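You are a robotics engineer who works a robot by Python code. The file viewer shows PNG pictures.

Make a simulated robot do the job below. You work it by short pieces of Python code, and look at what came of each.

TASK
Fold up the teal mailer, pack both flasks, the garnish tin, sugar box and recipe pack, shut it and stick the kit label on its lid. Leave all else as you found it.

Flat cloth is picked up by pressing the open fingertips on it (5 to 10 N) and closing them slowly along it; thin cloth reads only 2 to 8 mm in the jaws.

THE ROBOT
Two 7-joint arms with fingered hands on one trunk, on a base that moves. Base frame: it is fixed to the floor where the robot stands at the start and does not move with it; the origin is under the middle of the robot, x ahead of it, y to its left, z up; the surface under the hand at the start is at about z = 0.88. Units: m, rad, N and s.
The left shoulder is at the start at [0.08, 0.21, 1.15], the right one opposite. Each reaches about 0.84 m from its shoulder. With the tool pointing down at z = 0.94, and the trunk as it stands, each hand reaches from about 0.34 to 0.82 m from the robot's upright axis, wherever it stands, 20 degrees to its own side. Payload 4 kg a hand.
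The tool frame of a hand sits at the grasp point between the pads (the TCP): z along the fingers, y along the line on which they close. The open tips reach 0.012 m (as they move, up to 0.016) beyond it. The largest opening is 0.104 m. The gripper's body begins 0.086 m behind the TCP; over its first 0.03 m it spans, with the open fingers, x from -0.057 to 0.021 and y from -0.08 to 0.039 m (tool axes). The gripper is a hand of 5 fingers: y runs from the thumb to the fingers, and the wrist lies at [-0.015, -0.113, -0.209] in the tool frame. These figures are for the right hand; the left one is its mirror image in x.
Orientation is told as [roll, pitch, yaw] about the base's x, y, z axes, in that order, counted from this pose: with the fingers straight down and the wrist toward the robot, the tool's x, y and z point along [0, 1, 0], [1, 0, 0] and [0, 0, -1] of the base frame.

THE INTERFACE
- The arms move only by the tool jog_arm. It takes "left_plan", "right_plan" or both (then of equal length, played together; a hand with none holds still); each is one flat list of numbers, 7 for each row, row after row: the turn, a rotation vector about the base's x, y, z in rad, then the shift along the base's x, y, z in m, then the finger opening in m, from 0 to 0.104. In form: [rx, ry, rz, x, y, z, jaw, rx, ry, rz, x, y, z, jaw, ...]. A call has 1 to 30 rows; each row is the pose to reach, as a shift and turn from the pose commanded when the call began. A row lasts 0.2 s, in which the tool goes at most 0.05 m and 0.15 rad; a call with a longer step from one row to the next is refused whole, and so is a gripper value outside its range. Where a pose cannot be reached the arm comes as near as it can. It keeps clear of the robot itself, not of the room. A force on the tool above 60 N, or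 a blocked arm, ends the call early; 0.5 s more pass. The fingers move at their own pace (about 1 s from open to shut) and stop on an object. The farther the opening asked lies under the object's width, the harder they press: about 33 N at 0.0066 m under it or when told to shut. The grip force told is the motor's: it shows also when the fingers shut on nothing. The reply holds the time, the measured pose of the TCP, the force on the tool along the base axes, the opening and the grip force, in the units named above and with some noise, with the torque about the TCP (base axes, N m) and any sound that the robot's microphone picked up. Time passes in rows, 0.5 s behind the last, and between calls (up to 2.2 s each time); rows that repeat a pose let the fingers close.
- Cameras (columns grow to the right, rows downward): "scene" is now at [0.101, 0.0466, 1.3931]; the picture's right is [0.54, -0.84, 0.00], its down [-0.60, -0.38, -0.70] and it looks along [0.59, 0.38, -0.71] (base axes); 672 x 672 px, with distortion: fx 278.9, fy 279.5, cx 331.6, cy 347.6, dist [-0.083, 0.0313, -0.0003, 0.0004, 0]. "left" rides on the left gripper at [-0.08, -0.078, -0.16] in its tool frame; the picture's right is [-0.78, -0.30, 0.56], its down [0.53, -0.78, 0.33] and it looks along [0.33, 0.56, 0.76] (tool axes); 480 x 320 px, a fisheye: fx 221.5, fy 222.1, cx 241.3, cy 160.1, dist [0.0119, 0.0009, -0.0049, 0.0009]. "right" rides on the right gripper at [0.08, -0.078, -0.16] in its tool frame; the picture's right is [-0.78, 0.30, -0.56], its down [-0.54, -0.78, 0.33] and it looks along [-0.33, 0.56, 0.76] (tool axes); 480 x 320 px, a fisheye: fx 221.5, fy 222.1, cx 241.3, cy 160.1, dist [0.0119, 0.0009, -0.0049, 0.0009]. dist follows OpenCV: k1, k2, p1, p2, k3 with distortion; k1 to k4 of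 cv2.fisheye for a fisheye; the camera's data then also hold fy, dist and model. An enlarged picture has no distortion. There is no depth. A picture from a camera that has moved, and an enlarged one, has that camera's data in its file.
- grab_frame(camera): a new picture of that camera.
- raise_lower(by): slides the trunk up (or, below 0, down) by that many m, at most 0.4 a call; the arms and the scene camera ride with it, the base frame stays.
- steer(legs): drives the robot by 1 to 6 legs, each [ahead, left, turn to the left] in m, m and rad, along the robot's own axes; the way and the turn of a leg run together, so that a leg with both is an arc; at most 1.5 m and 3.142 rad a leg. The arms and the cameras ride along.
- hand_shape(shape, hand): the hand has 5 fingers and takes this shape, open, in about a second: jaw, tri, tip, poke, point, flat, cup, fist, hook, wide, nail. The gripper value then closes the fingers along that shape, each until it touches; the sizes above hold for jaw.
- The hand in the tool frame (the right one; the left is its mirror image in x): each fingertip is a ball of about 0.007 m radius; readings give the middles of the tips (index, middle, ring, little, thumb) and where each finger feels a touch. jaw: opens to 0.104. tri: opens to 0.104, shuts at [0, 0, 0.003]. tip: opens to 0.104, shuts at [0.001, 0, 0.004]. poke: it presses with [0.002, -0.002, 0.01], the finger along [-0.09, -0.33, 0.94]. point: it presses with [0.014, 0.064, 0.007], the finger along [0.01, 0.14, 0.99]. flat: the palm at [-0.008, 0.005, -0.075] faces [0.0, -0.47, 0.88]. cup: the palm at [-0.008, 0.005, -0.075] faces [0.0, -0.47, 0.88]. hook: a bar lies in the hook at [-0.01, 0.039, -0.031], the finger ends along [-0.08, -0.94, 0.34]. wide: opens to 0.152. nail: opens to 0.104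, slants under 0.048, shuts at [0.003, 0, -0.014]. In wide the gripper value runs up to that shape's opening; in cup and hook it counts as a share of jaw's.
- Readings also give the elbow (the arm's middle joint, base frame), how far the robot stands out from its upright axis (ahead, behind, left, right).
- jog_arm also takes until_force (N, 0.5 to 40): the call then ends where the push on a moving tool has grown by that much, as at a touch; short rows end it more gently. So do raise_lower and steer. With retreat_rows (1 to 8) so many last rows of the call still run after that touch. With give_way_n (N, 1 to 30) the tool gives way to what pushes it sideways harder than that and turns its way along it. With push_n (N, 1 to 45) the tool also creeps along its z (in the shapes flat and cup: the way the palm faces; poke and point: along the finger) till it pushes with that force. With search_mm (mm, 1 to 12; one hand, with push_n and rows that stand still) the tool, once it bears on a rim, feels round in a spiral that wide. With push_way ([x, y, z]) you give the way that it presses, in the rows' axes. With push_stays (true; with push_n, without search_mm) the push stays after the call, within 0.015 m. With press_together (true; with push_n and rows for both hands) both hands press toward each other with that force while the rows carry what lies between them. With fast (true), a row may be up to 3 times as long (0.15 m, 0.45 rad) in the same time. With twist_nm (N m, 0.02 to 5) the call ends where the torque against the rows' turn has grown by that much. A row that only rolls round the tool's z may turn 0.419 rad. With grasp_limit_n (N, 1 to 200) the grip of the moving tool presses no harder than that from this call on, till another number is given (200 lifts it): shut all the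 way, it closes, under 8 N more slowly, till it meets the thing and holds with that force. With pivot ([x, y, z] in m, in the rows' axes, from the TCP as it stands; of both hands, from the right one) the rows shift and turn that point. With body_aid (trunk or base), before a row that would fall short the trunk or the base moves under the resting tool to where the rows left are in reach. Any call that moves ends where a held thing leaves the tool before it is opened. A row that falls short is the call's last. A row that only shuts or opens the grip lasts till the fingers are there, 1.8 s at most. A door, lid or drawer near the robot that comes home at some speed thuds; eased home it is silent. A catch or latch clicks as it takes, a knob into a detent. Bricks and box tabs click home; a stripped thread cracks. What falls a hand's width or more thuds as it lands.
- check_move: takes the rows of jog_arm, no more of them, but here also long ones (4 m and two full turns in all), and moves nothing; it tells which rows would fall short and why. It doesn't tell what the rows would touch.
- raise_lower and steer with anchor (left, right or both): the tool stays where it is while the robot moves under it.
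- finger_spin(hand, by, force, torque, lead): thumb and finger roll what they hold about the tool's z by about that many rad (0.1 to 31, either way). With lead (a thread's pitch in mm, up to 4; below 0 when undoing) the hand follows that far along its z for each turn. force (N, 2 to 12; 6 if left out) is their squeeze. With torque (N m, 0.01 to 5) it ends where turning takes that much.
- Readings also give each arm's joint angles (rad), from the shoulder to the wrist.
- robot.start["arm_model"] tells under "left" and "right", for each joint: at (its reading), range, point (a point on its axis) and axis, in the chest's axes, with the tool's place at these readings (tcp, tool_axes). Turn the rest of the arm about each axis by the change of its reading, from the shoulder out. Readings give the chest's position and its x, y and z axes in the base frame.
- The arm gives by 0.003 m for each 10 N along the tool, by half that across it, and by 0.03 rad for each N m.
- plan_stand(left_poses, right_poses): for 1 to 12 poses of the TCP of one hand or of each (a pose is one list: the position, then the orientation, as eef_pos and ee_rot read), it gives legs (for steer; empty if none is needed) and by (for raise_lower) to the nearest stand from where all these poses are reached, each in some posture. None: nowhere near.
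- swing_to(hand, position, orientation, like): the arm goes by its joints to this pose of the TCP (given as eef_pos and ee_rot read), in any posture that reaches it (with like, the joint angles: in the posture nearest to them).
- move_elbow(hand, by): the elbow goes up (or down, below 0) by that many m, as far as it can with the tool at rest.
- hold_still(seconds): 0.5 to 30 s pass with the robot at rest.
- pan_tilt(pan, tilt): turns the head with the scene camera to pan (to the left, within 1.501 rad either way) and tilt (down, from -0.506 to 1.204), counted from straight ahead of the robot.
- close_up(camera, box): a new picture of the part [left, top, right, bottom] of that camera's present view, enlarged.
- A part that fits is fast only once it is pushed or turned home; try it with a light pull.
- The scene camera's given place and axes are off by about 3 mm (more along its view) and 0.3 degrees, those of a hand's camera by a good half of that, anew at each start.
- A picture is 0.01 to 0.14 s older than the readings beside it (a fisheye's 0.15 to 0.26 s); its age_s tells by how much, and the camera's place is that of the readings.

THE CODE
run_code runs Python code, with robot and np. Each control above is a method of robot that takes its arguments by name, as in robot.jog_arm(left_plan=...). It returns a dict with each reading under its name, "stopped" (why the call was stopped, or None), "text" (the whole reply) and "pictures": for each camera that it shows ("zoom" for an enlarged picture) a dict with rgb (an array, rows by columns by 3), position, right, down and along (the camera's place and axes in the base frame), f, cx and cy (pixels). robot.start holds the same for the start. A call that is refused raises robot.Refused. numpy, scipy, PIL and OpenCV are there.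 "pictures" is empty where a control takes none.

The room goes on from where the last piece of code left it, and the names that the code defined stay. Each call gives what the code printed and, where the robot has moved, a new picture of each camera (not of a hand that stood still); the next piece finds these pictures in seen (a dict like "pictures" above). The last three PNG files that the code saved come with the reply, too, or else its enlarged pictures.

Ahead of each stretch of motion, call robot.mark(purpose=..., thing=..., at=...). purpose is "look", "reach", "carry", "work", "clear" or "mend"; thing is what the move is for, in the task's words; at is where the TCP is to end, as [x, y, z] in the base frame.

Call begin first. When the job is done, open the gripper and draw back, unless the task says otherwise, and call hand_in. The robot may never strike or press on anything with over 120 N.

Request:
begin()

```text
The code runs in /workdir/runs/start0.
time_s: 0.0
left_eef_pos: [0.2425, 0.6587, 1.0751]
left_ee_rot: [-0.002, 0.0, -0.001]
left_contact_force: [-0.1, 0.0, 0.4]
left_wrist_torque: [-0.01, 0.01, 0.01]
left_opening: 0.1036
left_grasp_force: 0.1
left_shape: jaw
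left_fingertips: [[-0.006, 0.0569, 0.0032], [0.0112, 0.0585, 0.0034], [0.0277, 0.0599, 0.0001], [0.0432, 0.0575, -0.0188], [-0.0002, -0.0593, 0.0017]]
left_joint angles: [1.745, 1.358, -0.503, 1.138, 1.318, -1.929, -0.761]
left_elbow: [0.0172, 0.4918, 1.0713]
right_eef_pos: [0.5721, 0.0584, 1.0189]
right_ee_rot: [-0.002, 0.002, 0.001]
right_contact_force: [-0.1, -0.4, 0.5]
right_wrist_torque: [-0.02, -0.01, 0.01]
right_opening: 0.1036
right_grasp_force: 0.1
right_shape: jaw
right_fingertips: [[0.0059, 0.0583, 0.0032], [-0.011, 0.0591, 0.0039], [-0.0281, 0.0586, 0.0001], [-0.0427, 0.0569, -0.0187], [0.001, -0.0594, 0.0024]]
right_joint angles: [-0.281, 1.189, -0.525, 1.267, 0.122, -1.836, 0.702]
right_elbow: [0.3413, -0.1445, 1.0219]
trunk travel left (down, up): [-0.525, 0.315]
robot x, y, heading: [-0.0018, -0.0037, 0.005]
stands out: [0.649, 0.27, 0.724, 0.288]
chest position: [0.0027, 0.0028, 1.1501]
chest axes: [[1.0, 0.0, -0.002], [0.0, 1.0, -0.0021], [0.002, 0.0021, 1.0]]
head pan, tilt: [0.569, 0.791]
at 0 s; pictures: scene, right, left
```

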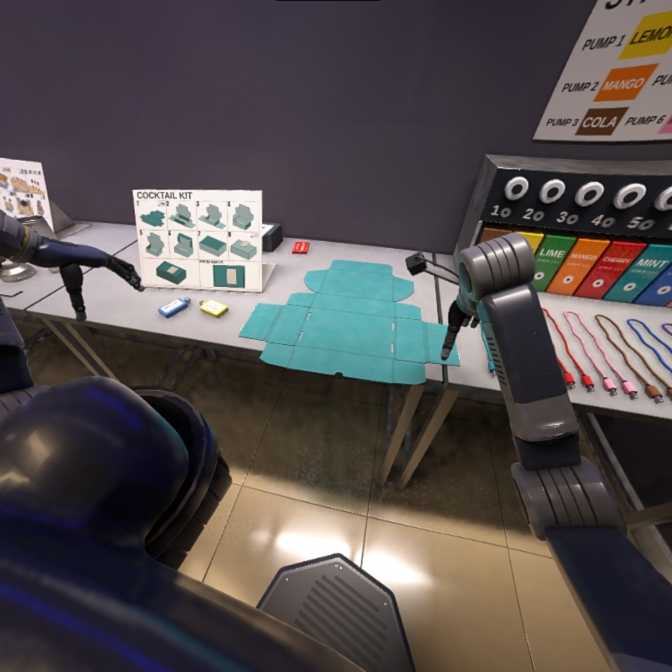

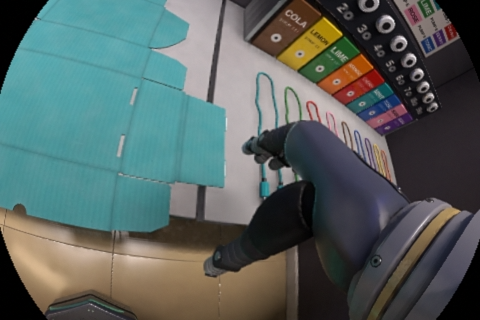

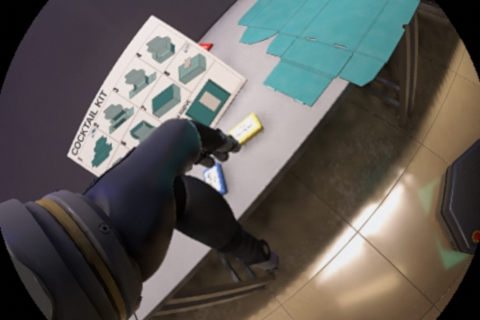

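```python
from PIL import Image
import json
print({k:(v if k not in('pictures','text','arm_model') else '...') for k,v in robot.start.items()})
print(robot.start['arm_model'])
for k,p in robot.start['pictures'].items():
    print(k,{a:b for a,b in p.items() if a!='rgb'})
def cu(cam,box,name):
    r=robot.close_up(camera=cam,box=box)
    p=r['pictures']['zoom']
    Image.fromarray(p['rgb']).save(name)
    return p
z1=cu('scene',[125,175,275,325],'z1.png')
z2=cu('scene',[225,200,475,450],'z2.png')
z3=cu('scene',[240,200,340,300],'z3.png')
print({a:b for a,b in z1.items() if a!='rgb'}, z1['rgb'].shape)
```

```text
{'stopped': None, 'text': '...', 'time_s': 0.0, 'left_eef_pos': [0.2425, 0.6587, 1.0751], 'left_ee_rot': [-0.002, 0.0, -0.001], 'left_contact_force': [-0.1, 0.0, 0.4], 'left_wrist_torque': [-0.01, 0.01, 0.01], 'left_opening': 0.1036, 'left_grasp_force': 0.1, 'left_shape': 'jaw', 'left_fingertips': [[-0.006, 0.0569, 0.0032], [0.0112, 0.0585, 0.0034], [0.0277, 0.0599, 0.0001], [0.0432, 0.0575, -0.0188], [-0.0002, -0.0593, 0.0017]], 'left_joint angles': [1.745, 1.358, -0.503, 1.138, 1.318, -1.929, -0.761], 'left_elbow': [0.0172, 0.4918, 1.0713], 'right_eef_pos': [0.5721, 0.0584, 1.0189], 'right_ee_rot': [-0.002, 0.002, 0.001], 'right_contact_force': [-0.1, -0.4, 0.5], 'right_wrist_torque': [-0.02, -0.01, 0.01], 'right_opening': 0.1036, 'right_grasp_force': 0.1, 'right_shape': 'jaw', 'right_fingertips': [[0.0059, 0.0583, 0.0032], [-0.011, 0.0591, 0.0039], [-0.0281, 0.0586, 0.0001], [-0.0427, 0.0569, -0.0187], [0.001, -0.0594, 0.0024]], 'right_joint angles': [-0.281, 1.189, -0.525, 1.267, 0.122, -1.836, 0.702], 'right_elbow': [0.3413, -0.1445, 1.0219], 'trunk travel left (down, up)': [-0.525, 0.315], 'robot x, y, heading': [-0.0018, -0.0037, 0.005], 'stands out': [0.649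, 0.27, 0.724, 0.288], 'chest position': [0.0027, 0.0028, 1.1501], 'chest axes': [[1.0, 0.0, -0.002], [0.0, 1.0, -0.0021], [0.002, 0.0021, 1.0]], 'head pan, tilt': [0.569, 0.791], 'pictures': '...', 'arm_model': '...'}
{'left': {'at': [1.74603, 1.35734, -0.50353, 1.13743, 1.31703, -1.92841, -0.76149], 'range': [[-1.8675, 1.8675], [-1.15192, 2.16421], [-2.56563, 2.56563], [0.03491, 2.56563], [-2.86234, 2.86234], [-2.00713, 2.00713], [-3.00197, 3.00197]], 'point': [[0.0776, 0.2074, 0.0707], [0.0777, 0.2076, 0.0007], [0.0624, 0.2942, -0.0182], [0.0179, 0.4911, -0.0795], [0.0563, 0.5378, -0.0022], [0.1234, 0.6693, 0.1385], [0.1657, 0.6694, 0.0827]], 'axis': [[-0.002, -0.0021, 1.0], [0.9847, 0.1743, 0.0023], [0.1699, -0.9628, 0.2101], [0.8812, 0.053, -0.4697], [-0.3289, -0.6449, -0.6899], [0.5498, -0.7247, 0.4153], [-0.6041, -0.0017, 0.7969]], 'slides': [False, False, False, False, False, False, False], 'tcp': [0.2375, 0.6548, -0.0704], 'tool_axes': [[0.0, 1.0, 0.0022], [1.0, -0.0001, 0.0029], [0.0029, 0.0022, -1.0]]}, 'right': {'at': [-0.28187, 1.18822, -0.52465, 1.26693, 0.12287, -1.83661, 0.7011], 'range': [[-1.8675, 1.8675], [-1.15192, 2.16421], [-2.56563, 2.56563], [0.03491, 2.56563], [-2.86234, 2.86234], [-2.00713, 2.00713], [-3.00197, 3.00197]], 'point': [[0.0776, -0.2126, 0.0698], [0.0777, -0.2124, -0.0002], [0.158, -0.1891, -0.0336], [0.3419, -0.1462, -0.1276], [0.367, -0.0881, -0.0527], [0.4544, 0.0385, 0.0813], [0.4967, 0.0387, 0.0255]], 'axis': [[0.002, 0.0021, -1.0], [0.2781, -0.9606, -0.0015], [0.8918, 0.2588, -0.3711], [0.4194, -0.7803, 0.4639], [0.4286, 0.6207, 0.6565], [0.5143, -0.7651, 0.3875], [0.6042, 0.0025, -0.7969]], 'slides': [False, False, False, False, False, False, False], 'tcp': [0.5685, 0.0541, -0.1276], 'tool_axes': [[-0.0004, 1.0, 0.0028], [1.0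, 0.0004, 0.0029], [0.0029, 0.0028, -1.0]]}}
scene {'position': array([0.101 , 0.0466, 1.3931]), 'right': array([ 5.383e-01, -8.428e-01,  7.000e-04]), 'down': array([-0.6007, -0.3842, -0.7011]), 'along': array([ 0.5911,  0.3769, -0.7131]), 'f': 278.9, 'cx': 331.6, 'cy': 347.6, 'fy': 279.5, 'dist': array([-0.083 ,  0.0313, -0.0003,  0.0004,  0.    ]), 'model': 'radial', 'age_s': 0.037}
right {'position': array([0.4955, 0.1384, 1.1792]), 'right': array([ 0.2976, -0.7755,  0.5568]), 'down': array([-0.7772, -0.5355, -0.3304]), 'along': array([ 0.5544, -0.3344, -0.7621]), 'f': 221.5, 'cx': 241.3, 'cy': 160.1, 'fy': 222.1, 'dist': array([ 0.0119,  0.0009, -0.0049,  0.0009]), 'model': 'fisheye', 'age_s': 0.241}
left {'position': array([0.1646, 0.5781, 1.2349]), 'right': array([-0.2972, -0.7771, -0.5548]), 'down': array([-0.7768,  0.5347, -0.3329]), 'along': array([ 0.5553,  0.332 , -0.7625]), 'f': 221.5, 'cx': 241.3, 'cy': 160.1, 'fy': 222.1, 'dist': array([ 0.0119,  0.0009, -0.0049,  0.0009]), 'model': 'fisheye', 'age_s': 0.226}
{'position': array([0.101 , 0.0466, 1.3931]), 'right': array([ 5.383e-01, -8.428e-01,  7.000e-04]), 'down': array([-0.6007, -0.3842, -0.7011]), 'along': array([ 0.5911,  0.3769, -0.7131]), 'f': 1161.0, 'cx': 908.5, 'cy': 761.3, 'age_s': 0.037} (672, 672, 3)
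at 0 s; pictures: z1.png, z2.png, z3.png
```

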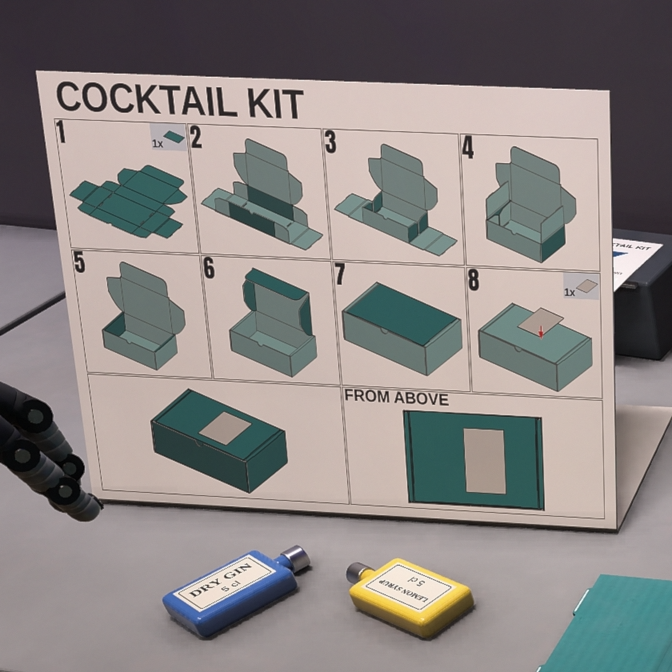

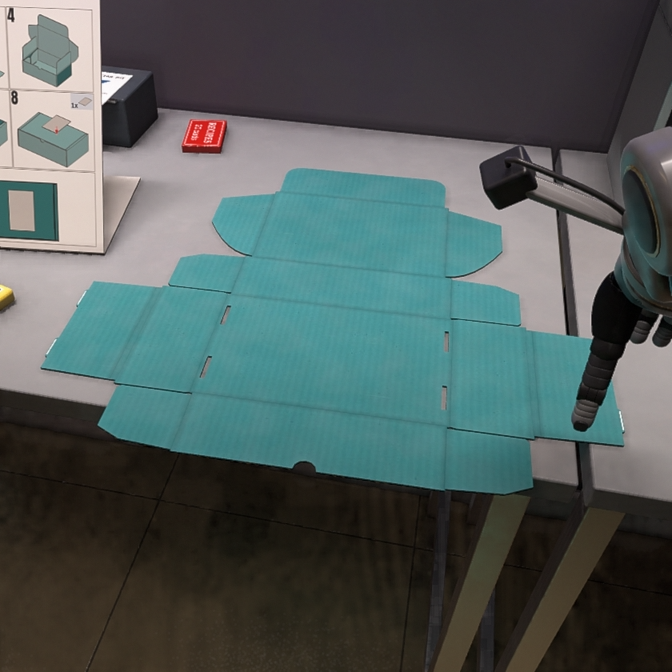

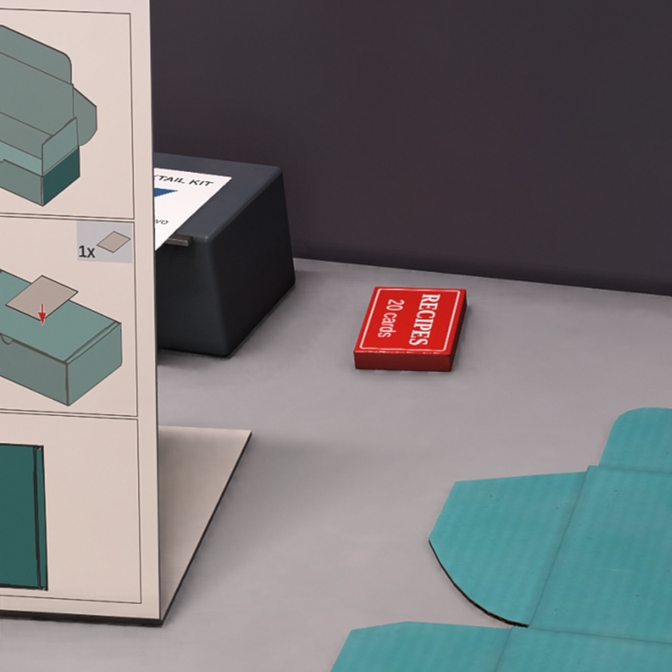

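```python
z1=cu('scene',[133,195,203,265],'z1.png')
z2=cu('scene',[195,197,265,267],'z2.png')
z3=cu('scene',[195,230,265,300],'z3.png')
```

```text
at 0 s; pictures: z1.png, z2.png, z3.png
```

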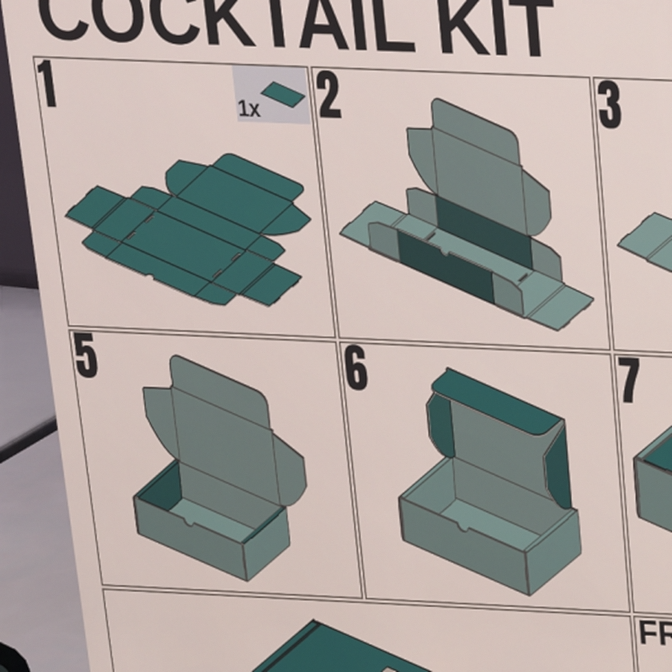

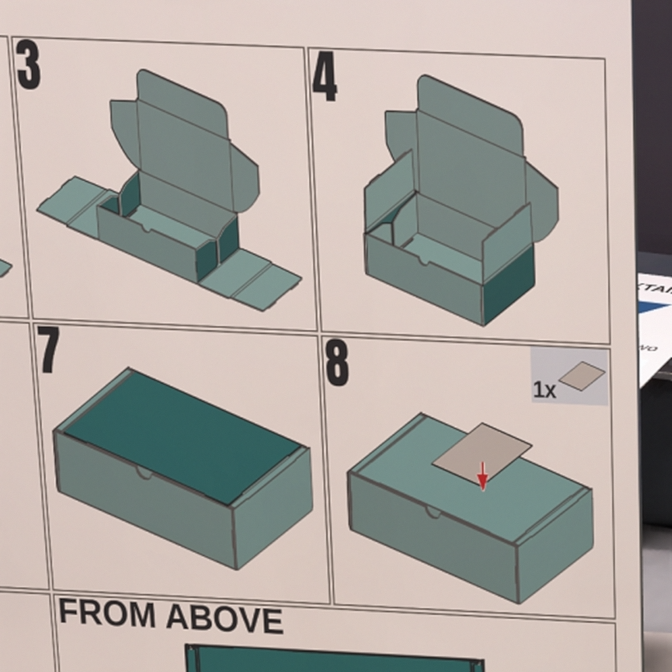

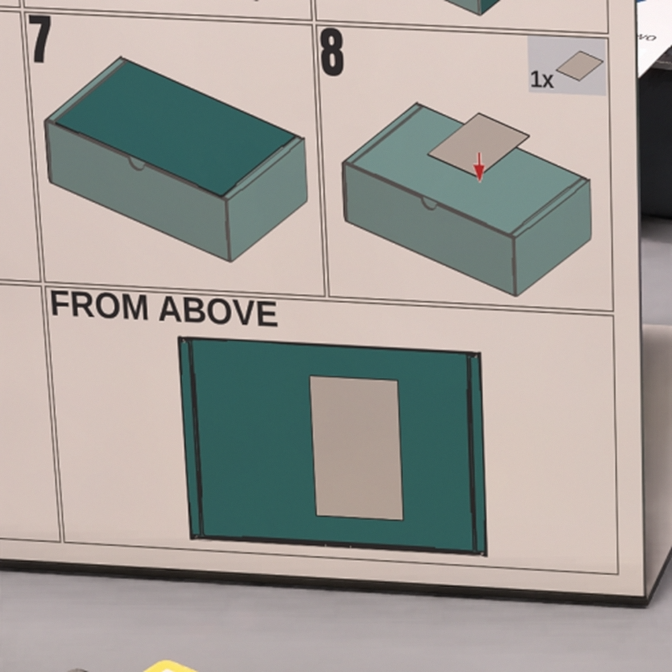

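```python
z1=cu('left',[50,0,270,220],'z1.png')
z2=cu('scene',[0,150,200,350],'z2.png')
z3=cu('right',[0,0,260,260],'z3.png')
```

```text
at 0 s; pictures: z1.png, z2.png, z3.png
```

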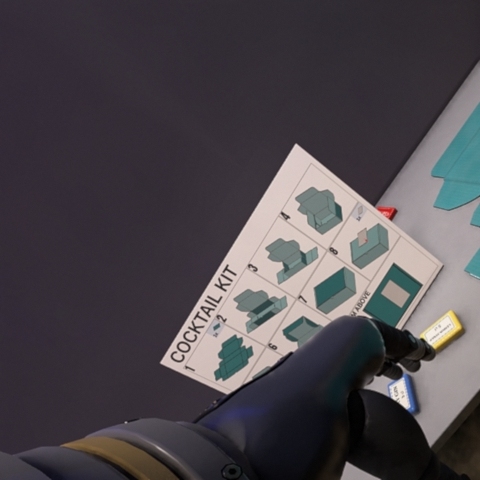

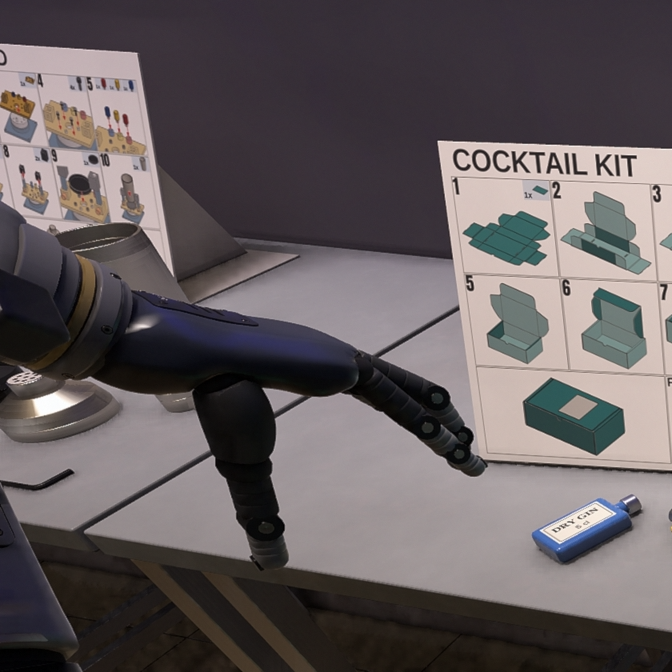

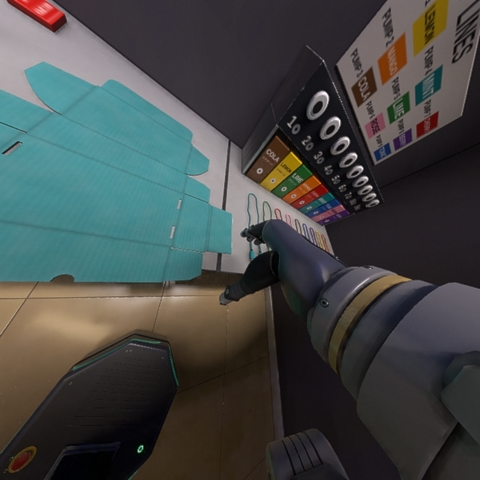

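```python
import cv2
from PIL import ImageDraw
def ray(p,u,v):
    u=np.atleast_1d(np.array(u,float)); v=np.atleast_1d(np.array(v,float))
    fx=p['f']; fy=p.get('fy',fx)
    K=np.array([[fx,0,p['cx']],[0,fy,p['cy']],[0,0,1]])
    pts=np.stack([u,v],-1).reshape(-1,1,2)
    m=p.get('model')
    if m=='fisheye':
        n=cv2.fisheye.undistortPoints(pts,K,np.array(p['dist'],float)).reshape(-1,2)
    elif m=='radial':
        n=cv2.undistortPointsIter(pts,K,np.array(p['dist'],float),None,None,(3,100,1e-9)).reshape(-1,2)
    else:
        n=np.stack([(u-p['cx'])/fx,(v-p['cy'])/fy],-1)
    d=n[:,:1]*np.array(p['right'])+n[:,1:]*np.array(p['down'])+np.array(p['along'])
    return d/np.linalg.norm(d,axis=1,keepdims=True)
def onz(p,u,v,z):
    d=ray(p,u,v); o=np.array(p['position'])
    t=(z-o[2])/d[:,2]
    r=o+d*t[:,None]
    return r[0] if len(r)==1 else r
def proj(p,P):
    P=np.atleast_2d(np.array(P,float))-np.array(p['position'])
    x=P@np.array(p['right']);y=P@np.array(p['down']);z=P@np.array(p['along'])
    fx=p['f']; fy=p.get('fy',fx); m=p.get('model')
    if m=='fisheye':
        r=np.hypot(x,y); th=np.arctan2(r,z); k=p['dist']
        td=th*(1+k[0]*th**2+k[1]*th**4+k[2]*th**6+k[3]*th**8)
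        s=td/np.maximum(r,1e-9); a=x*s;b=y*s
    elif m=='radial':
        a=x/z;b=y/z;r2=a*a+b*b;k=p['dist']
        f=1+k[0]*r2+k[1]*r2**2+k[4]*r2**3
        a,b=a*f+2*k[2]*a*b+k[3]*(r2+2*a*a), b*f+k[2]*(r2+2*b*b)+2*k[3]*a*b
        a=np.where(z>0.01,a,1e3)
    else:
        a=x/z;b=y/z
        a=np.where(z>0.01,a,1e3)
    return np.stack([a*fx+p['cx'],b*fy+p['cy']],-1)
def tri(obs):
    A=np.zeros((3,3));b=np.zeros(3)
    for p,u,v in obs:
        d=ray(p,u,v)[0];M=np.eye(3)-np.outer(d,d);A+=M;b+=M@np.array(p['position'])
    X=np.linalg.solve(A,b)
    err=[np.linalg.norm(np.cross(ray(p,u,v)[0],X-np.array(p['position']))) for p,u,v in obs]
    return X,np.round(err,4)
S=robot.start['pictures']
zb=cu('scene',[225,200,475,450],'z2.png')
for nm,(u,v) in dict(flL=(112,439),flR=(506,493),lf=(41,369),lb=(92,282),rf=(623,445),baseFL=(192,393),baseFR=(446,428),baseBL=(233,293),baseBR=(450,319),backL=(250,257),backR=(447,278),lidL=(280,192),lidR=(445,208)).items():
    print(nm,onz(zb,u,v,0.88).round(4))
def top(p,x0,x1,y0,y1,z,res=0.001,name=None,grid=0.05):
    xs=np.arange(x1,x0,-res);ys=np.arange(y1,y0,-res)
    X,Y=np.meshgrid(xs,ys,indexing='ij')
    uv=proj(p,np.stack([X.ravel(),Y.ravel(),np.full(X.size,z)],-1)).astype(np.float32)
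    im=cv2.remap(p['rgb'],uv[:,0].reshape(X.shape),uv[:,1].reshape(X.shape),cv2.INTER_LINEAR)
    I=Image.fromarray(im);d=ImageDraw.Draw(I)
    if grid:
        for x in np.arange(np.ceil(x0/grid)*grid,x1,grid):
            r=(x1-x)/res; d.line([(0,r),(12,r)],fill='yellow'); d.text((14,r-5),'%.2f'%x,fill='yellow')
            for y in np.arange(np.ceil(y0/grid)*grid,y1,grid):
                c=(y1-y)/res; d.point([(c,r),(c+1,r),(c,r+1),(c-1,r),(c,r-1)],fill='red')
        for y in np.arange(np.ceil(y0/grid)*grid,y1,grid):
            c=(y1-y)/res; d.line([(c,0),(c,12)],fill='yellow'); d.text((c-10,14),'%.2f'%y,fill='yellow')
    if name: I.save(name)
    return I
top(S['scene'],0.1,1.1,-0.2,1.1,0.88,0.00125,'t1.png')
top(zb,0.3,1.0,-0.1,0.7,0.88,0.0008,'t2.png')
top(S['right'],0.3,1.0,-0.1,0.7,0.88,0.0008,'t3.png')
```

```text
flL [0.3923 0.4262 0.88  ]
flR [0.5317 0.091  0.88  ]
lf [0.425  0.5534 0.88  ]
lb [0.5645 0.6132 0.88  ]
rf [0.6439 0.0189 0.88  ]
baseFL [0.4814 0.4003 0.88  ]
baseFR [0.5746 0.167  0.88  ]
baseBL [0.6368 0.4608 0.88  ]
baseBR [0.7285 0.2298 0.88  ]
backL [0.7071 0.4853 0.88  ]
backR [0.7976 0.2637 0.88  ]
lidL [0.8575 0.5386 0.88  ]
lidR [0.9417 0.3298 0.88  ]
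at 0 s; pictures: t1.png, t2.png, t3.png
```

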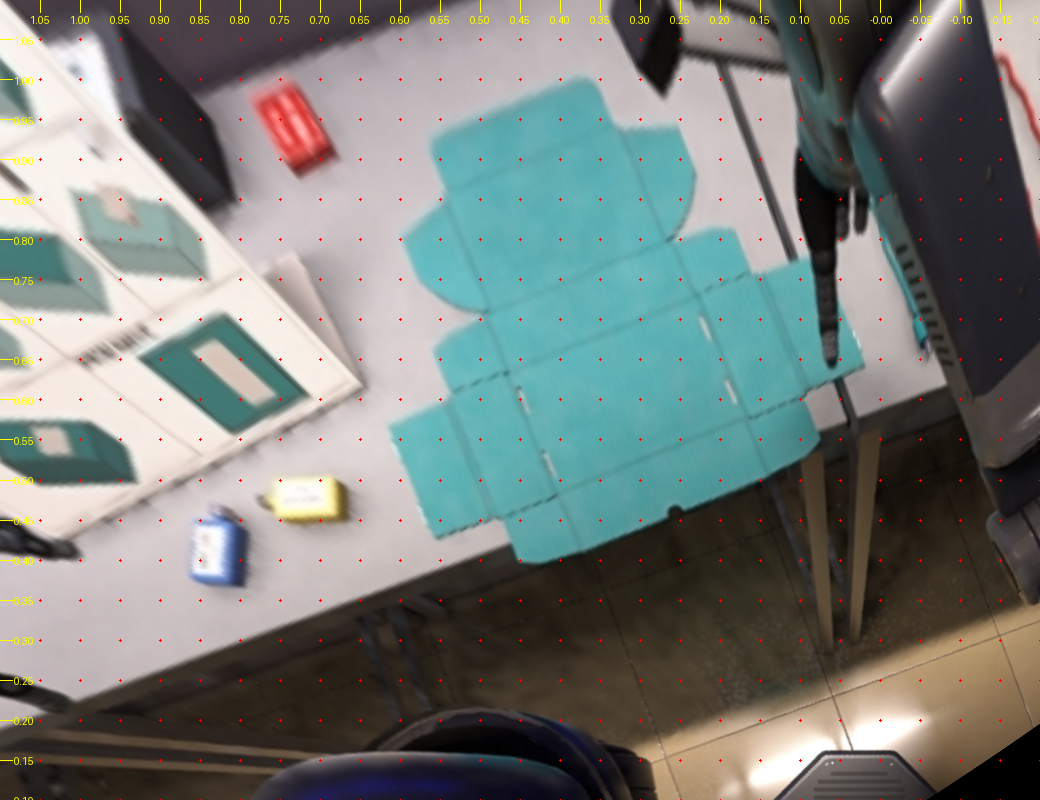

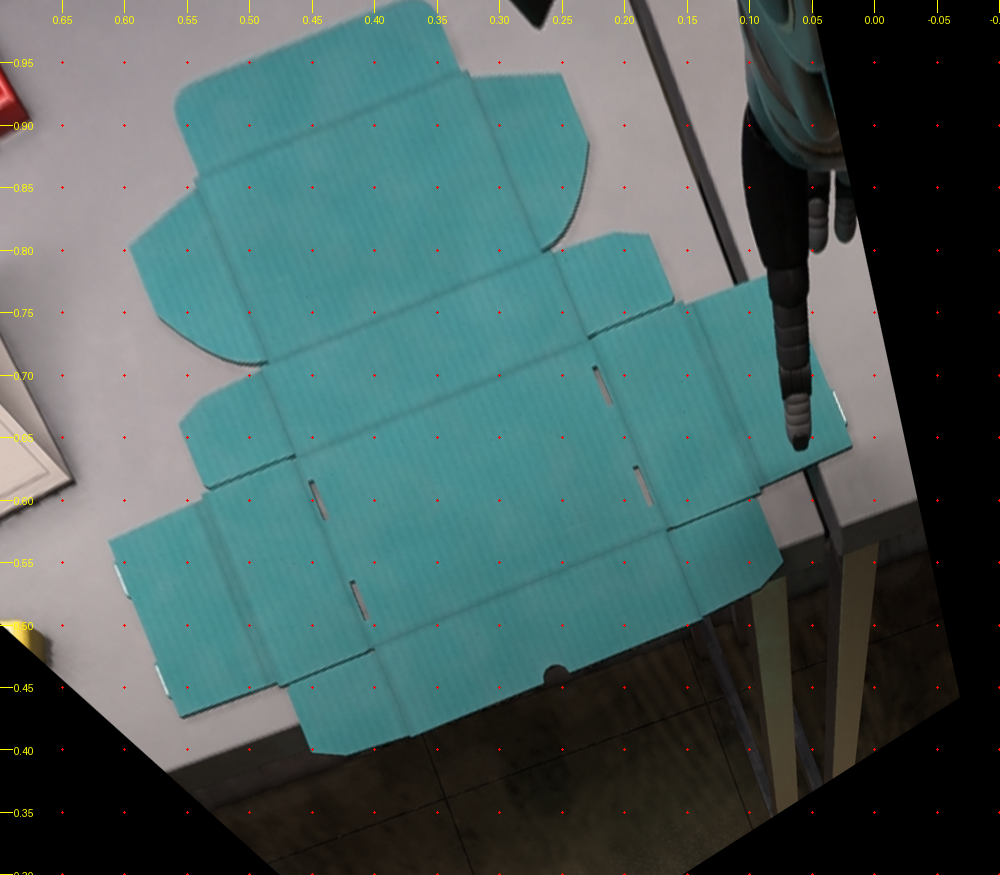

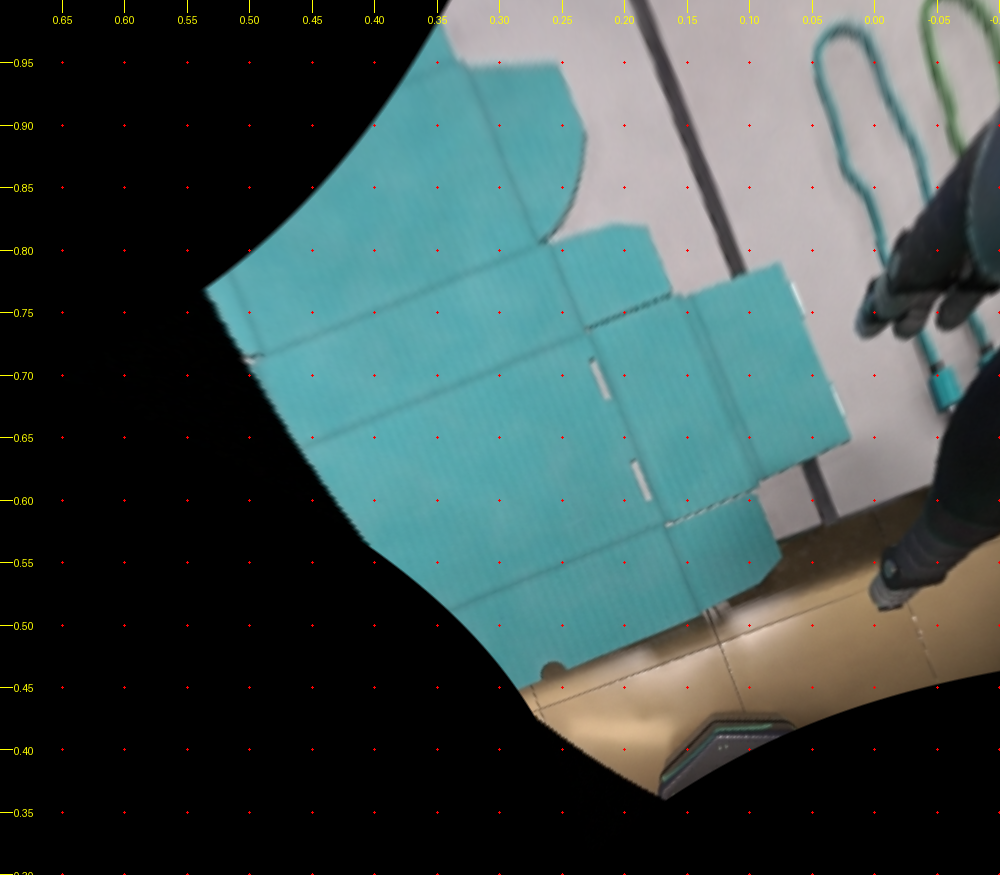

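```python
za=cu('scene',[232,290,312,370],'z1.png')
zc=cu('scene',[385,310,465,390],'z2.png')
zd=cu('right',[130,70,260,200],'z3.png')
```

```text
at 0 s; pictures: z1.png, z2.png, z3.png
```

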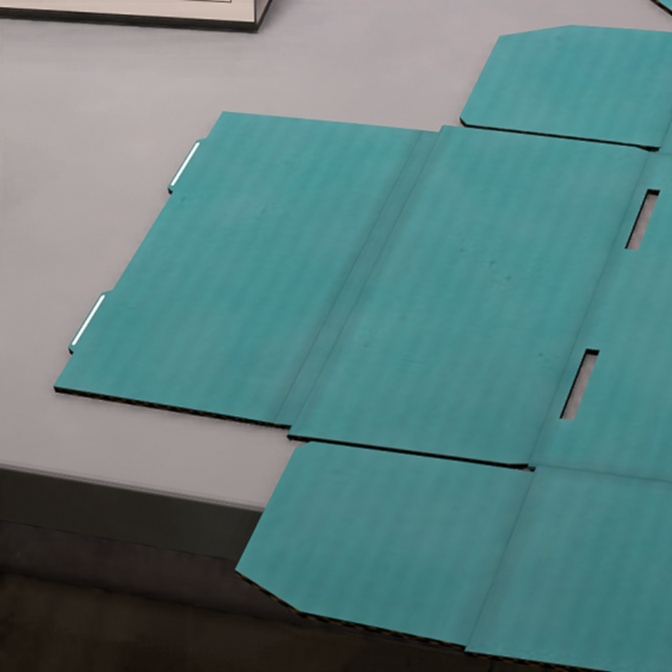

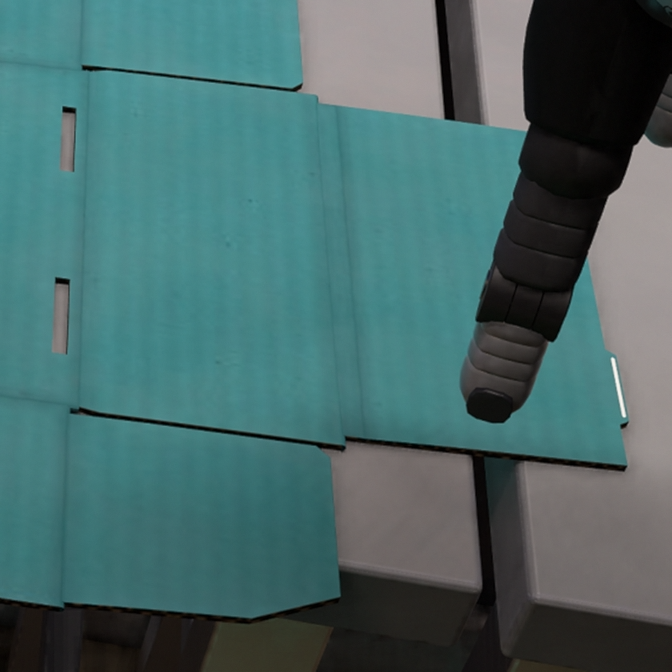

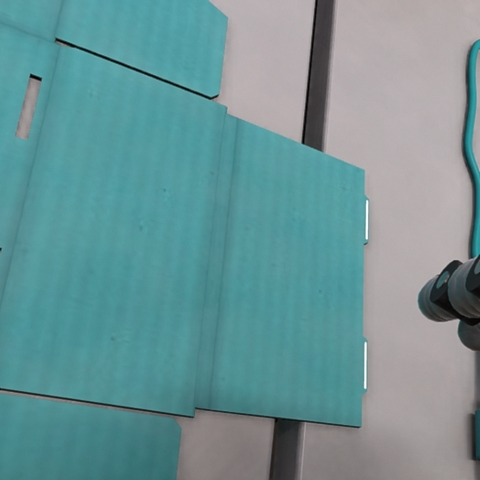

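```python
np.set_printoptions(precision=4,suppress=True,linewidth=160)
for nm,a,b in [('innerFront',(627,466),(361,426)),('wallFrontOut',(345,445),(194,414)),('wallBackOut',(318,95),(227,106)),('wallBackIn',(90,71),(62,45)),('slot',(63,107),(31,74)),('slot2',(76,107),(43,78)),('earB',(302,84),(219,93)),('earF',(331,455),(181,424)),('tab',(615,358),(365,342))]:
    print(nm,*tri([(zc,*a),(zd,*b)]))
zl=cu('left',[250,0,400,130],'z1.png')
zr=cu('right',[0,100,180,250],'z2.png')
zs=cu('scene',[280,245,420,320],'z3.png')
```

```text
innerFront [0.6514 0.0164 0.874 ] [0.0012 0.0012]
wallFrontOut [0.6148 0.0912 0.8723] [0.0006 0.0006]
wallBackOut [0.7799 0.1562 0.8648] [0.0006 0.0006]
wallBackIn [0.7477 0.2317 0.8649] [0.0003 0.0003]
slot [0.7213 0.2312 0.867 ] [0.0004 0.0004]
slot2 [0.7227 0.2266 0.8678] [0.0001 0.0001]
earB [0.7869 0.1638 0.8617] [0.0008 0.0008]
earF [0.608  0.0937 0.8727] [0.0002 0.0002]
tab [0.6956 0.0316 0.8732] [0.0008 0.0008]
at 0 s; pictures: z1.png, z2.png, z3.png
```

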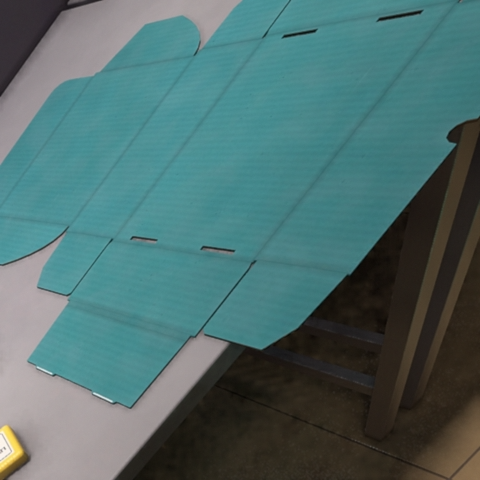

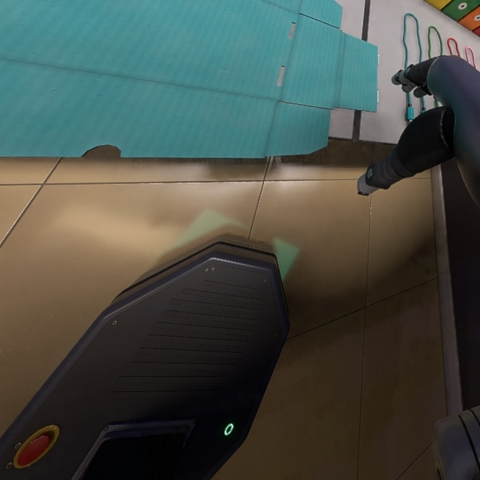

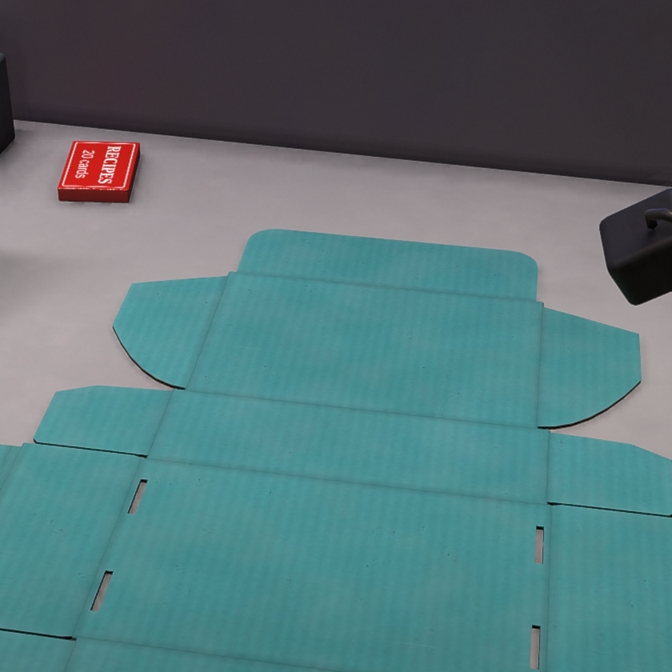

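```python
for nm,a,b in [('innerFront',(55,387),(131,406)),('innerBack',(223,112),(27,360)),('wallFrontOut',(289,434),(197,336)),('wallBackOut',(443,126),(70,298)),('earF1',(236,571),(261,349)),('earF2',(299,609),(298,329)),('frontcorner',(467,650),(351,275)),('earB',(499,35),(38,285))]:
    print(nm,*tri([(za,*a),(zl,*b)]))
print('notch',*tri([(zb,304,461),(zr,104,145)]))
for z in (0.875,0.88,0.885):
  print(z,onz(za,55,387,z),onz(zl,131,406,z), onz(zc,627,466,z), onz(zd,361,426,z))
# robot base outline
for uv in [(340,552),(282,568),(392,592),(258,606)]:
    print(uv,onz(S['scene'],*uv,0.15),onz(S['scene'],*uv,0.25))
for uv in [(222,242),(275,257),(288,325),(110,305)]:
    print(uv,onz(zr,*uv,0.15),onz(zr,*uv,0.25))
# table legs on floor
for uv in [(383,484),(401,487)]:
    print(uv,onz(S['scene'],*uv,0.0))
print(onz(zl,376,438,0),onz(zl,412,408,0))
```

```text
innerFront [0.4266 0.5517 0.8855] [0.0031 0.0031]
innerBack [0.5642 0.6083 0.8858] [0.002 0.002]
wallFrontOut [0.4511 0.4744 0.8835] [0.0021 0.0021]
wallBackOut [0.6007 0.5344 0.8854] [0.0014 0.0014]
earF1 [0.4006 0.4493 0.8823] [0.0035 0.0035]
earF2 [0.398  0.4225 0.8824] [0.0024 0.0024]
frontcorner [0.4136 0.3719 0.8803] [0.0024 0.0024]
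earB [0.6563 0.5525 0.8861] [0.0013 0.0013]
notch [0.469  0.2622 0.8774] [0.0011 0.0011]
0.875 [0.4297 0.56   0.875 ] [0.4385 0.5511 0.875 ] [0.6492 0.0174 0.875 ] [0.6518 0.0157 0.875 ]
0.88 [0.4265 0.5551 0.88  ] [0.4347 0.5514 0.88  ] [0.6439 0.0176 0.88  ] [0.6492 0.0177 0.88  ]
0.885 [0.4233 0.5501 0.885 ] [0.4309 0.5518 0.885 ] [0.6386 0.0179 0.885 ] [0.6467 0.0198 0.885 ]
(340, 552) [0.2517 0.105  0.15  ] [0.2396 0.1003 0.25  ]
(282, 568) [0.0964 0.2554 0.15  ] [0.0967 0.2386 0.25  ]
(392, 592) [ 0.248  -0.1076  0.15  ] [ 0.2362 -0.0952  0.25  ]
(258, 606) [-0.0287  0.2572  0.15  ] [-0.0183  0.2403  0.25  ]
(222, 242) [0.2481 0.0944 0.15  ] [0.2722 0.0987 0.25  ]
(275, 257) [ 0.241  -0.1051  0.15  ] [ 0.2658 -0.0814  0.25  ]
(288, 325) [ 0.0713 -0.2661  0.15  ] [ 0.1125 -0.2268  0.25  ]
(110, 305) [0.0732 0.2535 0.15  ] [0.1143 0.2423 0.25  ]
(383, 484) [0.616  0.0816 0.    ]
(401, 487) [0.6489 0.0022 0.    ]
[0.6178 0.108  0.    ] [0.6382 0.0162 0.    ]
at 0 s; pictures: none, as the robot has not moved
```

```python
from scipy.spatial.transform import Rotation as Rot
from scipy.optimize import least_squares
AM=robot.start['arm_model']
def Rz(a): return Rot.from_rotvec([0,0,a]).as_matrix()
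def Ry(a): return Rot.from_rotvec([0,a,0]).as_matrix()
def Rx(a): return Rot.from_rotvec([a,0,0]).as_matrix()
R0=np.array([[0,1,0],[1,0,0],[0,0,-1.]]).T
def rpy2R(r): return Rot.from_euler('xyz',r).as_matrix()@R0
def R2rpy(R): return Rot.from_matrix(R@R0.T).as_euler('xyz')
def fk(hand,q):
    m=AM[hand]; R=np.eye(3); t=np.zeros(3); pts=[]
    for i in range(7):
        p=np.array(m['point'][i]); a=np.array(m['axis'][i]); a=a/np.linalg.norm(a)
        pts.append(R@p+t)
        Ri=Rot.from_rotvec(a*(q[i]-m['at'][i])).as_matrix()
        t=R@(p-Ri@p)+t; R=R@Ri
    return R@np.array(m['tcp'])+t, R@np.array(m['tool_axes']).T, np.array(pts)
def ik(hand,p,R,q0,w=0.02):
    rg=np.array(AM[hand]['range']); q0=np.clip(np.array(q0,float),rg[:,0]+.031,rg[:,1]-.031)
    def f(q):
        a,b,_=fk(hand,q)
        return np.r_[(a-p)*10,Rot.from_matrix(b@R.T).as_rotvec(),w*(q-q0)]
    s=least_squares(f,q0,bounds=(rg[:,0]+.03,rg[:,1]-.03))
    return s.x,np.linalg.norm(s.fun[:3])/10,np.linalg.norm(s.fun[3:6])
# outline of the blank in a table-aligned frame
zs_=0.883
P={k:onz(zb,*uv,zs_) for k,uv in dict(FL=(192,393),FR=(446,428),BL=(233,293),BR=(450,319),lf=(41,369),rf=(623,445),lidL=(280,192),lidR=(445,208)).items()}
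for a,b in [('FL','FR'),('BL','BR'),('lf','rf'),('lidL','lidR')]:
    d=P[a]-P[b]; print(a,b,np.linalg.norm(d),np.arctan2(-d[0],d[1]))
for a,b in [('BL','FL'),('BR','FR')]:
    d=P[a]-P[b]; print(a,b,np.linalg.norm(d),np.arctan2(d[1],d[0]))
C=(P['FL']+P['FR']+P['BL']+P['BR'])/4; print(C)
TH=0.378
def toB(p): return (np.array(p)-[C[0],C[1],0])@Rz(TH)
for k,p,uv in [('edgeL',za,(0,464)),('edgeL2',za,(260,510)),('edgeR',zc,(345,568)),('edgeR2',zc,(670,606)),('card',za,(256,30)),('cardL',S['scene'],(143,286)),('footB',zb,(140,177)),('recipe',zb,(202,152)),('disp',zb,(133,146)),('dispB',zb,(158,117)),('wall',zb,(350,130))]:
    print(k,toB(onz(p,*uv,0.88)))
```

```text
FL FR 0.2498290031375545 0.38022632632445774
BL BR 0.24709516930366338 0.3777093067977486
lf rf 0.5742576292248989 0.3887274405452883
lidL lidR 0.2238370361695618 0.3832517736576116
BL FL 0.16585229600875448 0.3712405202124926
BR FR 0.16522834299502692 0.3877573090572199
[0.6024 0.3129 0.883 ]
edgeL [-0.1106  0.292   0.88  ]
edgeL2 [-0.1141  0.2044  0.88  ]
edgeR [-0.1257 -0.2056  0.88  ]
edgeR2 [-0.1222 -0.2947  0.88  ]
card [0.1301 0.2989 0.88  ]
cardL [0.0993 0.7279 0.88  ]
footB [0.3232 0.3188 0.88  ]
recipe [0.4122 0.2525 0.88  ]
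disp [0.4108 0.3599 0.88  ]
dispB [0.5131 0.3537 0.88  ]
wall [0.5262 0.0449 0.88  ]
at 0 s; pictures: none, as the robot has not moved
```

```python
rng=np.random.default_rng(0)
def best(hand,p,R,n=6):
    rg=np.array(AM[hand]['range']); out=[]
    qn=np.array([0.1,0.8,-0.4,1.4,0.1,-1.2,0.4])
    for i in range(n):
        q0=qn if i==0 else qn+rng.normal(0,0.7,7)
        q,e1,e2=ik(hand,p,R,q0,0.003)
        out.append((e1+e2*0.1+1e-4*np.linalg.norm(q-qn),q,e1,e2))
    out.sort(key=lambda x:x[0]); return out[0][1:]
for D in (0.50,):
  for h in (0,0.12,0.2):
    print('D',D,'h',h)
    for nm,b,rpy in [('hold',(0.0,-0.08,0.89),(0,0,0.6)),('front',(-0.12,-0.08,0.90),(0,-0.7,0.5)),('front0',(-0.03,-0.08,0.94),(0,0,0.5)),('side',(-0.05,-0.27,0.89),(0,0,1.57)),('side2',(-0.05,-0.27,0.89),(0,-0.7,1.57)),('side3',(0,-0.1,0.97),(0,0,1.57)),('wing',(0.25,-0.19,0.89),(0,0,1.57)),('wing2',(0.25,-0.19,0.89),(0,-0.5,1.2)),('ear',(0.16,-0.17,0.89),(0,0,0)),('lidtop',(0.08,-0.05,1.17),(0,-0.8,0.3))]:
        q,e1,e2=best('right',np.array([D+b[0],b[1],b[2]-1.15-h]),rpy2R(rpy),3)
        print('  ',nm,q.round(2),round(e1,3),round(e2,3),'elbow',fk('right',q)[2][3].round(2))
```

```text
D 0.5 h 0
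   hold [ 0.23  0.59 -0.51  1.78  0.45 -1.64 -0.12] 0.0 0.0 elbow [ 0.22 -0.26 -0.26]
   front [-0.66 -0.6   0.33  2.33  0.39 -0.42 -0.21] 0.0 0.0 elbow [-0.07 -0.32 -0.24]
   front0 [ 0.2   0.66 -0.51  1.94  0.43 -1.83  0.08] 0.0 0.0 elbow [ 0.24 -0.25 -0.25]
   side [ 0.87  0.86 -0.72  1.43  1.32 -1.98 -1.28] 0.0 0.0 elbow [ 0.21 -0.39 -0.21]
   side2 [ 0.95  0.8  -0.67  1.    1.83 -1.98 -1.56] 0.0 0.0 elbow [ 0.19 -0.39 -0.22]
   side3 [ 0.25  0.99 -0.4   1.38  1.13 -1.98 -0.92] 0.0 0.0 elbow [ 0.31 -0.28 -0.18]
   wing [ 0.12  1.45  0.25  0.06  0.4  -1.27 -1.76] 0.015 0.345 elbow [ 0.37 -0.24 -0.05]
   wing2 [ 0.25  1.33  0.22  0.06  0.95 -1.22 -1.72] 0.008 0.187 elbow [ 0.36 -0.28 -0.09]
   ear [ 0.16  0.89 -0.39  1.2   0.19 -1.41  0.23] 0.0 0.0 elbow [ 0.3  -0.26 -0.2 ]
   lidtop [ 0.09  0.95 -0.43  1.92  0.17 -1.33  0.29] 0.0 0.0 elbow [ 0.31 -0.24 -0.19]
D 0.5 h 0.12
   hold [ 0.24  0.32 -0.51  1.63  0.35 -1.3  -0.3 ] 0.0 0.0 elbow [ 0.15 -0.24 -0.29]
   front [-0.74 -0.64  0.27  1.94 -0.67  0.02  0.83] 0.0 0.0 elbow [-0.07 -0.34 -0.23]
   front0 [ 0.22  0.3  -0.51  1.85  0.25 -1.47 -0.12] 0.0 0.0 elbow [ 0.15 -0.24 -0.29]
   side [ 0.65  0.57 -0.37  1.29  0.86 -1.94 -1.65] 0.0 0.0 elbow [ 0.19 -0.31 -0.26]
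   side2 [ 0.8   0.74 -0.51  0.61  1.54 -1.98 -1.97] 0.0 0.0 elbow [ 0.2  -0.36 -0.23]
   side3 [ 0.26  0.73 -0.41  1.34  0.95 -1.81 -1.16] 0.0 0.0 elbow [ 0.26 -0.27 -0.24]
   wing [ 0.1   1.25  0.2   0.06  0.47 -1.02 -1.89] 0.021 0.421 elbow [ 0.36 -0.24 -0.11]
   wing2 [ 0.22  1.14  0.15  0.06  1.08 -0.99 -1.92] 0.016 0.319 elbow [ 0.34 -0.27 -0.14]
   ear [ 0.16  0.73 -0.42  1.05  0.14 -1.09  0.23] 0.0 0.0 elbow [ 0.26 -0.25 -0.24]
   lidtop [ 0.15  0.52 -0.51  1.96  0.03 -0.98  0.23] 0.0 0.0 elbow [ 0.21 -0.24 -0.27]
D 0.5 h 0.2
   hold [ 0.23  0.24 -0.49  1.44  0.35 -1.05 -0.4 ] 0.0 0.0 elbow [ 0.13 -0.23 -0.3 ]
   front [ 0.71 -0.58 -0.31  1.64  1.51 -0.84 -2.02] 0.0 0.0 elbow [-0.06 -0.1  -0.24]
   front0 [ 0.19  0.15 -0.45  1.7   0.21 -1.21 -0.23] 0.0 0.0 elbow [ 0.1  -0.23 -0.3 ]
   side [ 0.63  0.51 -0.35  1.09  0.79 -1.76 -1.82] 0.0 0.0 elbow [ 0.18 -0.29 -0.27]
   side2 [ 0.62  0.88  0.18  0.06  0.8  -1.89 -2.38] 0.001 0.026 elbow [ 0.26 -0.34 -0.21]
   side3 [ 0.26  0.62 -0.43  1.22  0.89 -1.66 -1.32] 0.0 0.0 elbow [ 0.23 -0.26 -0.25]
   wing [ 0.08  1.12  0.15  0.06  0.57 -0.81 -1.99] 0.031 0.517 elbow [ 0.34 -0.23 -0.15]
   wing2 [ 0.2   1.02 -0.25  0.06  1.54 -0.77 -2.06] 0.027 0.451 elbow [ 0.32 -0.27 -0.17]
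   ear [ 0.14  0.69 -0.44  0.84  0.13 -0.85  0.24] 0.0 0.0 elbow [ 0.25 -0.24 -0.24]
   lidtop [ 0.16  0.29 -0.51  1.88 -0.01 -0.7   0.15] 0.0 0.0 elbow [ 0.14 -0.23 -0.29]
at 0 s; pictures: none, as the robot has not moved
```

```python
def show(r,h=None):
    for hand in ([h] if h else ['left','right']):
        print(hand,'pos',r[hand+'_eef_pos'],'rot',r[hand+'_ee_rot'],'F',r[hand+'_contact_force'],'T',r[hand+'_wrist_torque'],'open',r[hand+'_opening'],'grip',r[hand+'_grasp_force'])
    print('stopped',r['stopped'])
tgt=C[:2]-0.5*np.array([np.cos(TH),np.sin(TH)])
V=np.array([[np.sin(TH),-(1-np.cos(TH))],[1-np.cos(TH),np.sin(TH)]])/TH
al=np.linalg.solve(V,tgt)
robot.mark(purpose='reach',thing='teal mailer',at=[0.6,0.31,1.0])
r=robot.raise_lower(by=0.12)
r=robot.steer(legs=[[float(al[0]),float(al[1]),TH]])
r=robot.pan_tilt(pan=0.0,tilt=0.85)
print(r['text']); last=r
```

```text
time_s: 5.5
left_eef_pos: [0.124, 0.8288, 1.1961]
left_ee_rot: [-0.003, 0.002, 0.368]
left_contact_force: [0.5, 0.1, 0.0]
left_wrist_torque: [0.01, 0.0, -0.01]
left_opening: 0.1036
left_grasp_force: 0.1
left_shape: jaw
left_fingertips: [[-0.006, 0.0569, 0.0032], [0.0112, 0.0585, 0.0034], [0.0277, 0.0599, 0.0001], [0.0432, 0.0575, -0.0188], [-0.0002, -0.0593, 0.0017]]
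left_joint angles: [1.745, 1.36, -0.504, 1.134, 1.318, -1.93, -0.761]
left_elbow: [-0.0232, 0.5927, 1.1879]
right_eef_pos: [0.6488, 0.3868, 1.1401]
right_ee_rot: [-0.002, 0.001, 0.371]
right_contact_force: [0.3, -0.1, -0.2]
right_wrist_torque: [0.02, 0.0, -0.02]
right_opening: 0.1036
right_grasp_force: 0.1
right_shape: jaw
right_fingertips: [[0.0059, 0.0583, 0.0032], [-0.011, 0.0591, 0.0039], [-0.0281, 0.0586, 0.0001], [-0.0427, 0.0569, -0.0187], [0.001, -0.0594, 0.0024]]
right_joint angles: [-0.283, 1.19, -0.524, 1.265, 0.124, -1.84, 0.7]
right_elbow: [0.5105, 0.1158, 1.1423]
trunk travel left (down, up): [-0.644, 0.196]
robot x, y, heading: [0.1378, 0.1277, 0.367]
stands out: [0.649, 0.27, 0.725, 0.287]
chest position: [0.1368, 0.1304, 1.2686]
chest axes: [[0.9327, 0.3606, -0.002], [-0.3606, 0.9327, -0.0021], [0.0011, 0.0026, 1.0]]
head pan, tilt: [0.0, 0.848]
at 6 s; pictures: scene, right, left
```

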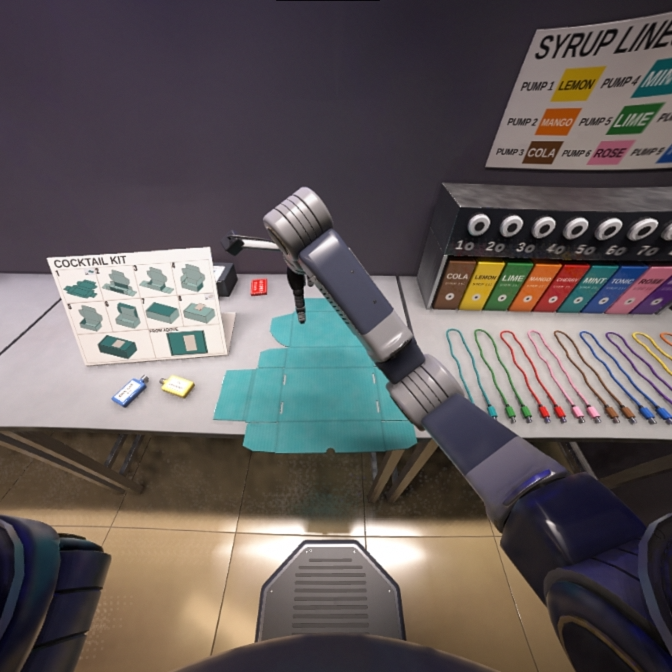

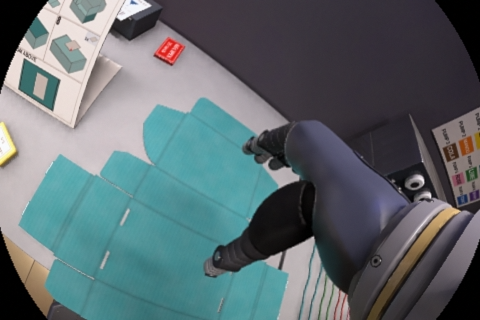

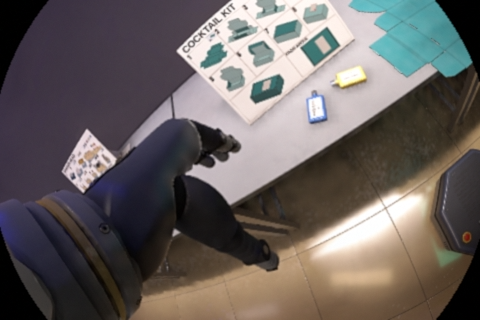

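```python
S1=dict(seen)
z1=cu('right',[90,0,200,90],'z1.png')
z2=cu('right',[190,110,330,290],'z2.png')
z3=cu('left',[150,0,380,170],'z3.png')
print({a:b for a,b in S1['scene'].items() if a!='rgb'})
```

```text
{'position': array([0.2388, 0.1698, 1.508 ]), 'right': array([ 0.36  , -0.9329,  0.0021]), 'down': array([-0.7008, -0.2719, -0.6594]), 'along': array([ 0.6158,  0.2359, -0.7517]), 'f': 278.9, 'cx': 331.6, 'cy': 347.6, 'fy': 279.5, 'dist': array([-0.083 ,  0.0313, -0.0003,  0.0004,  0.    ]), 'model': 'radial', 'age_s': 0.048}
at 6 s; pictures: z1.png, z2.png, z3.png
```

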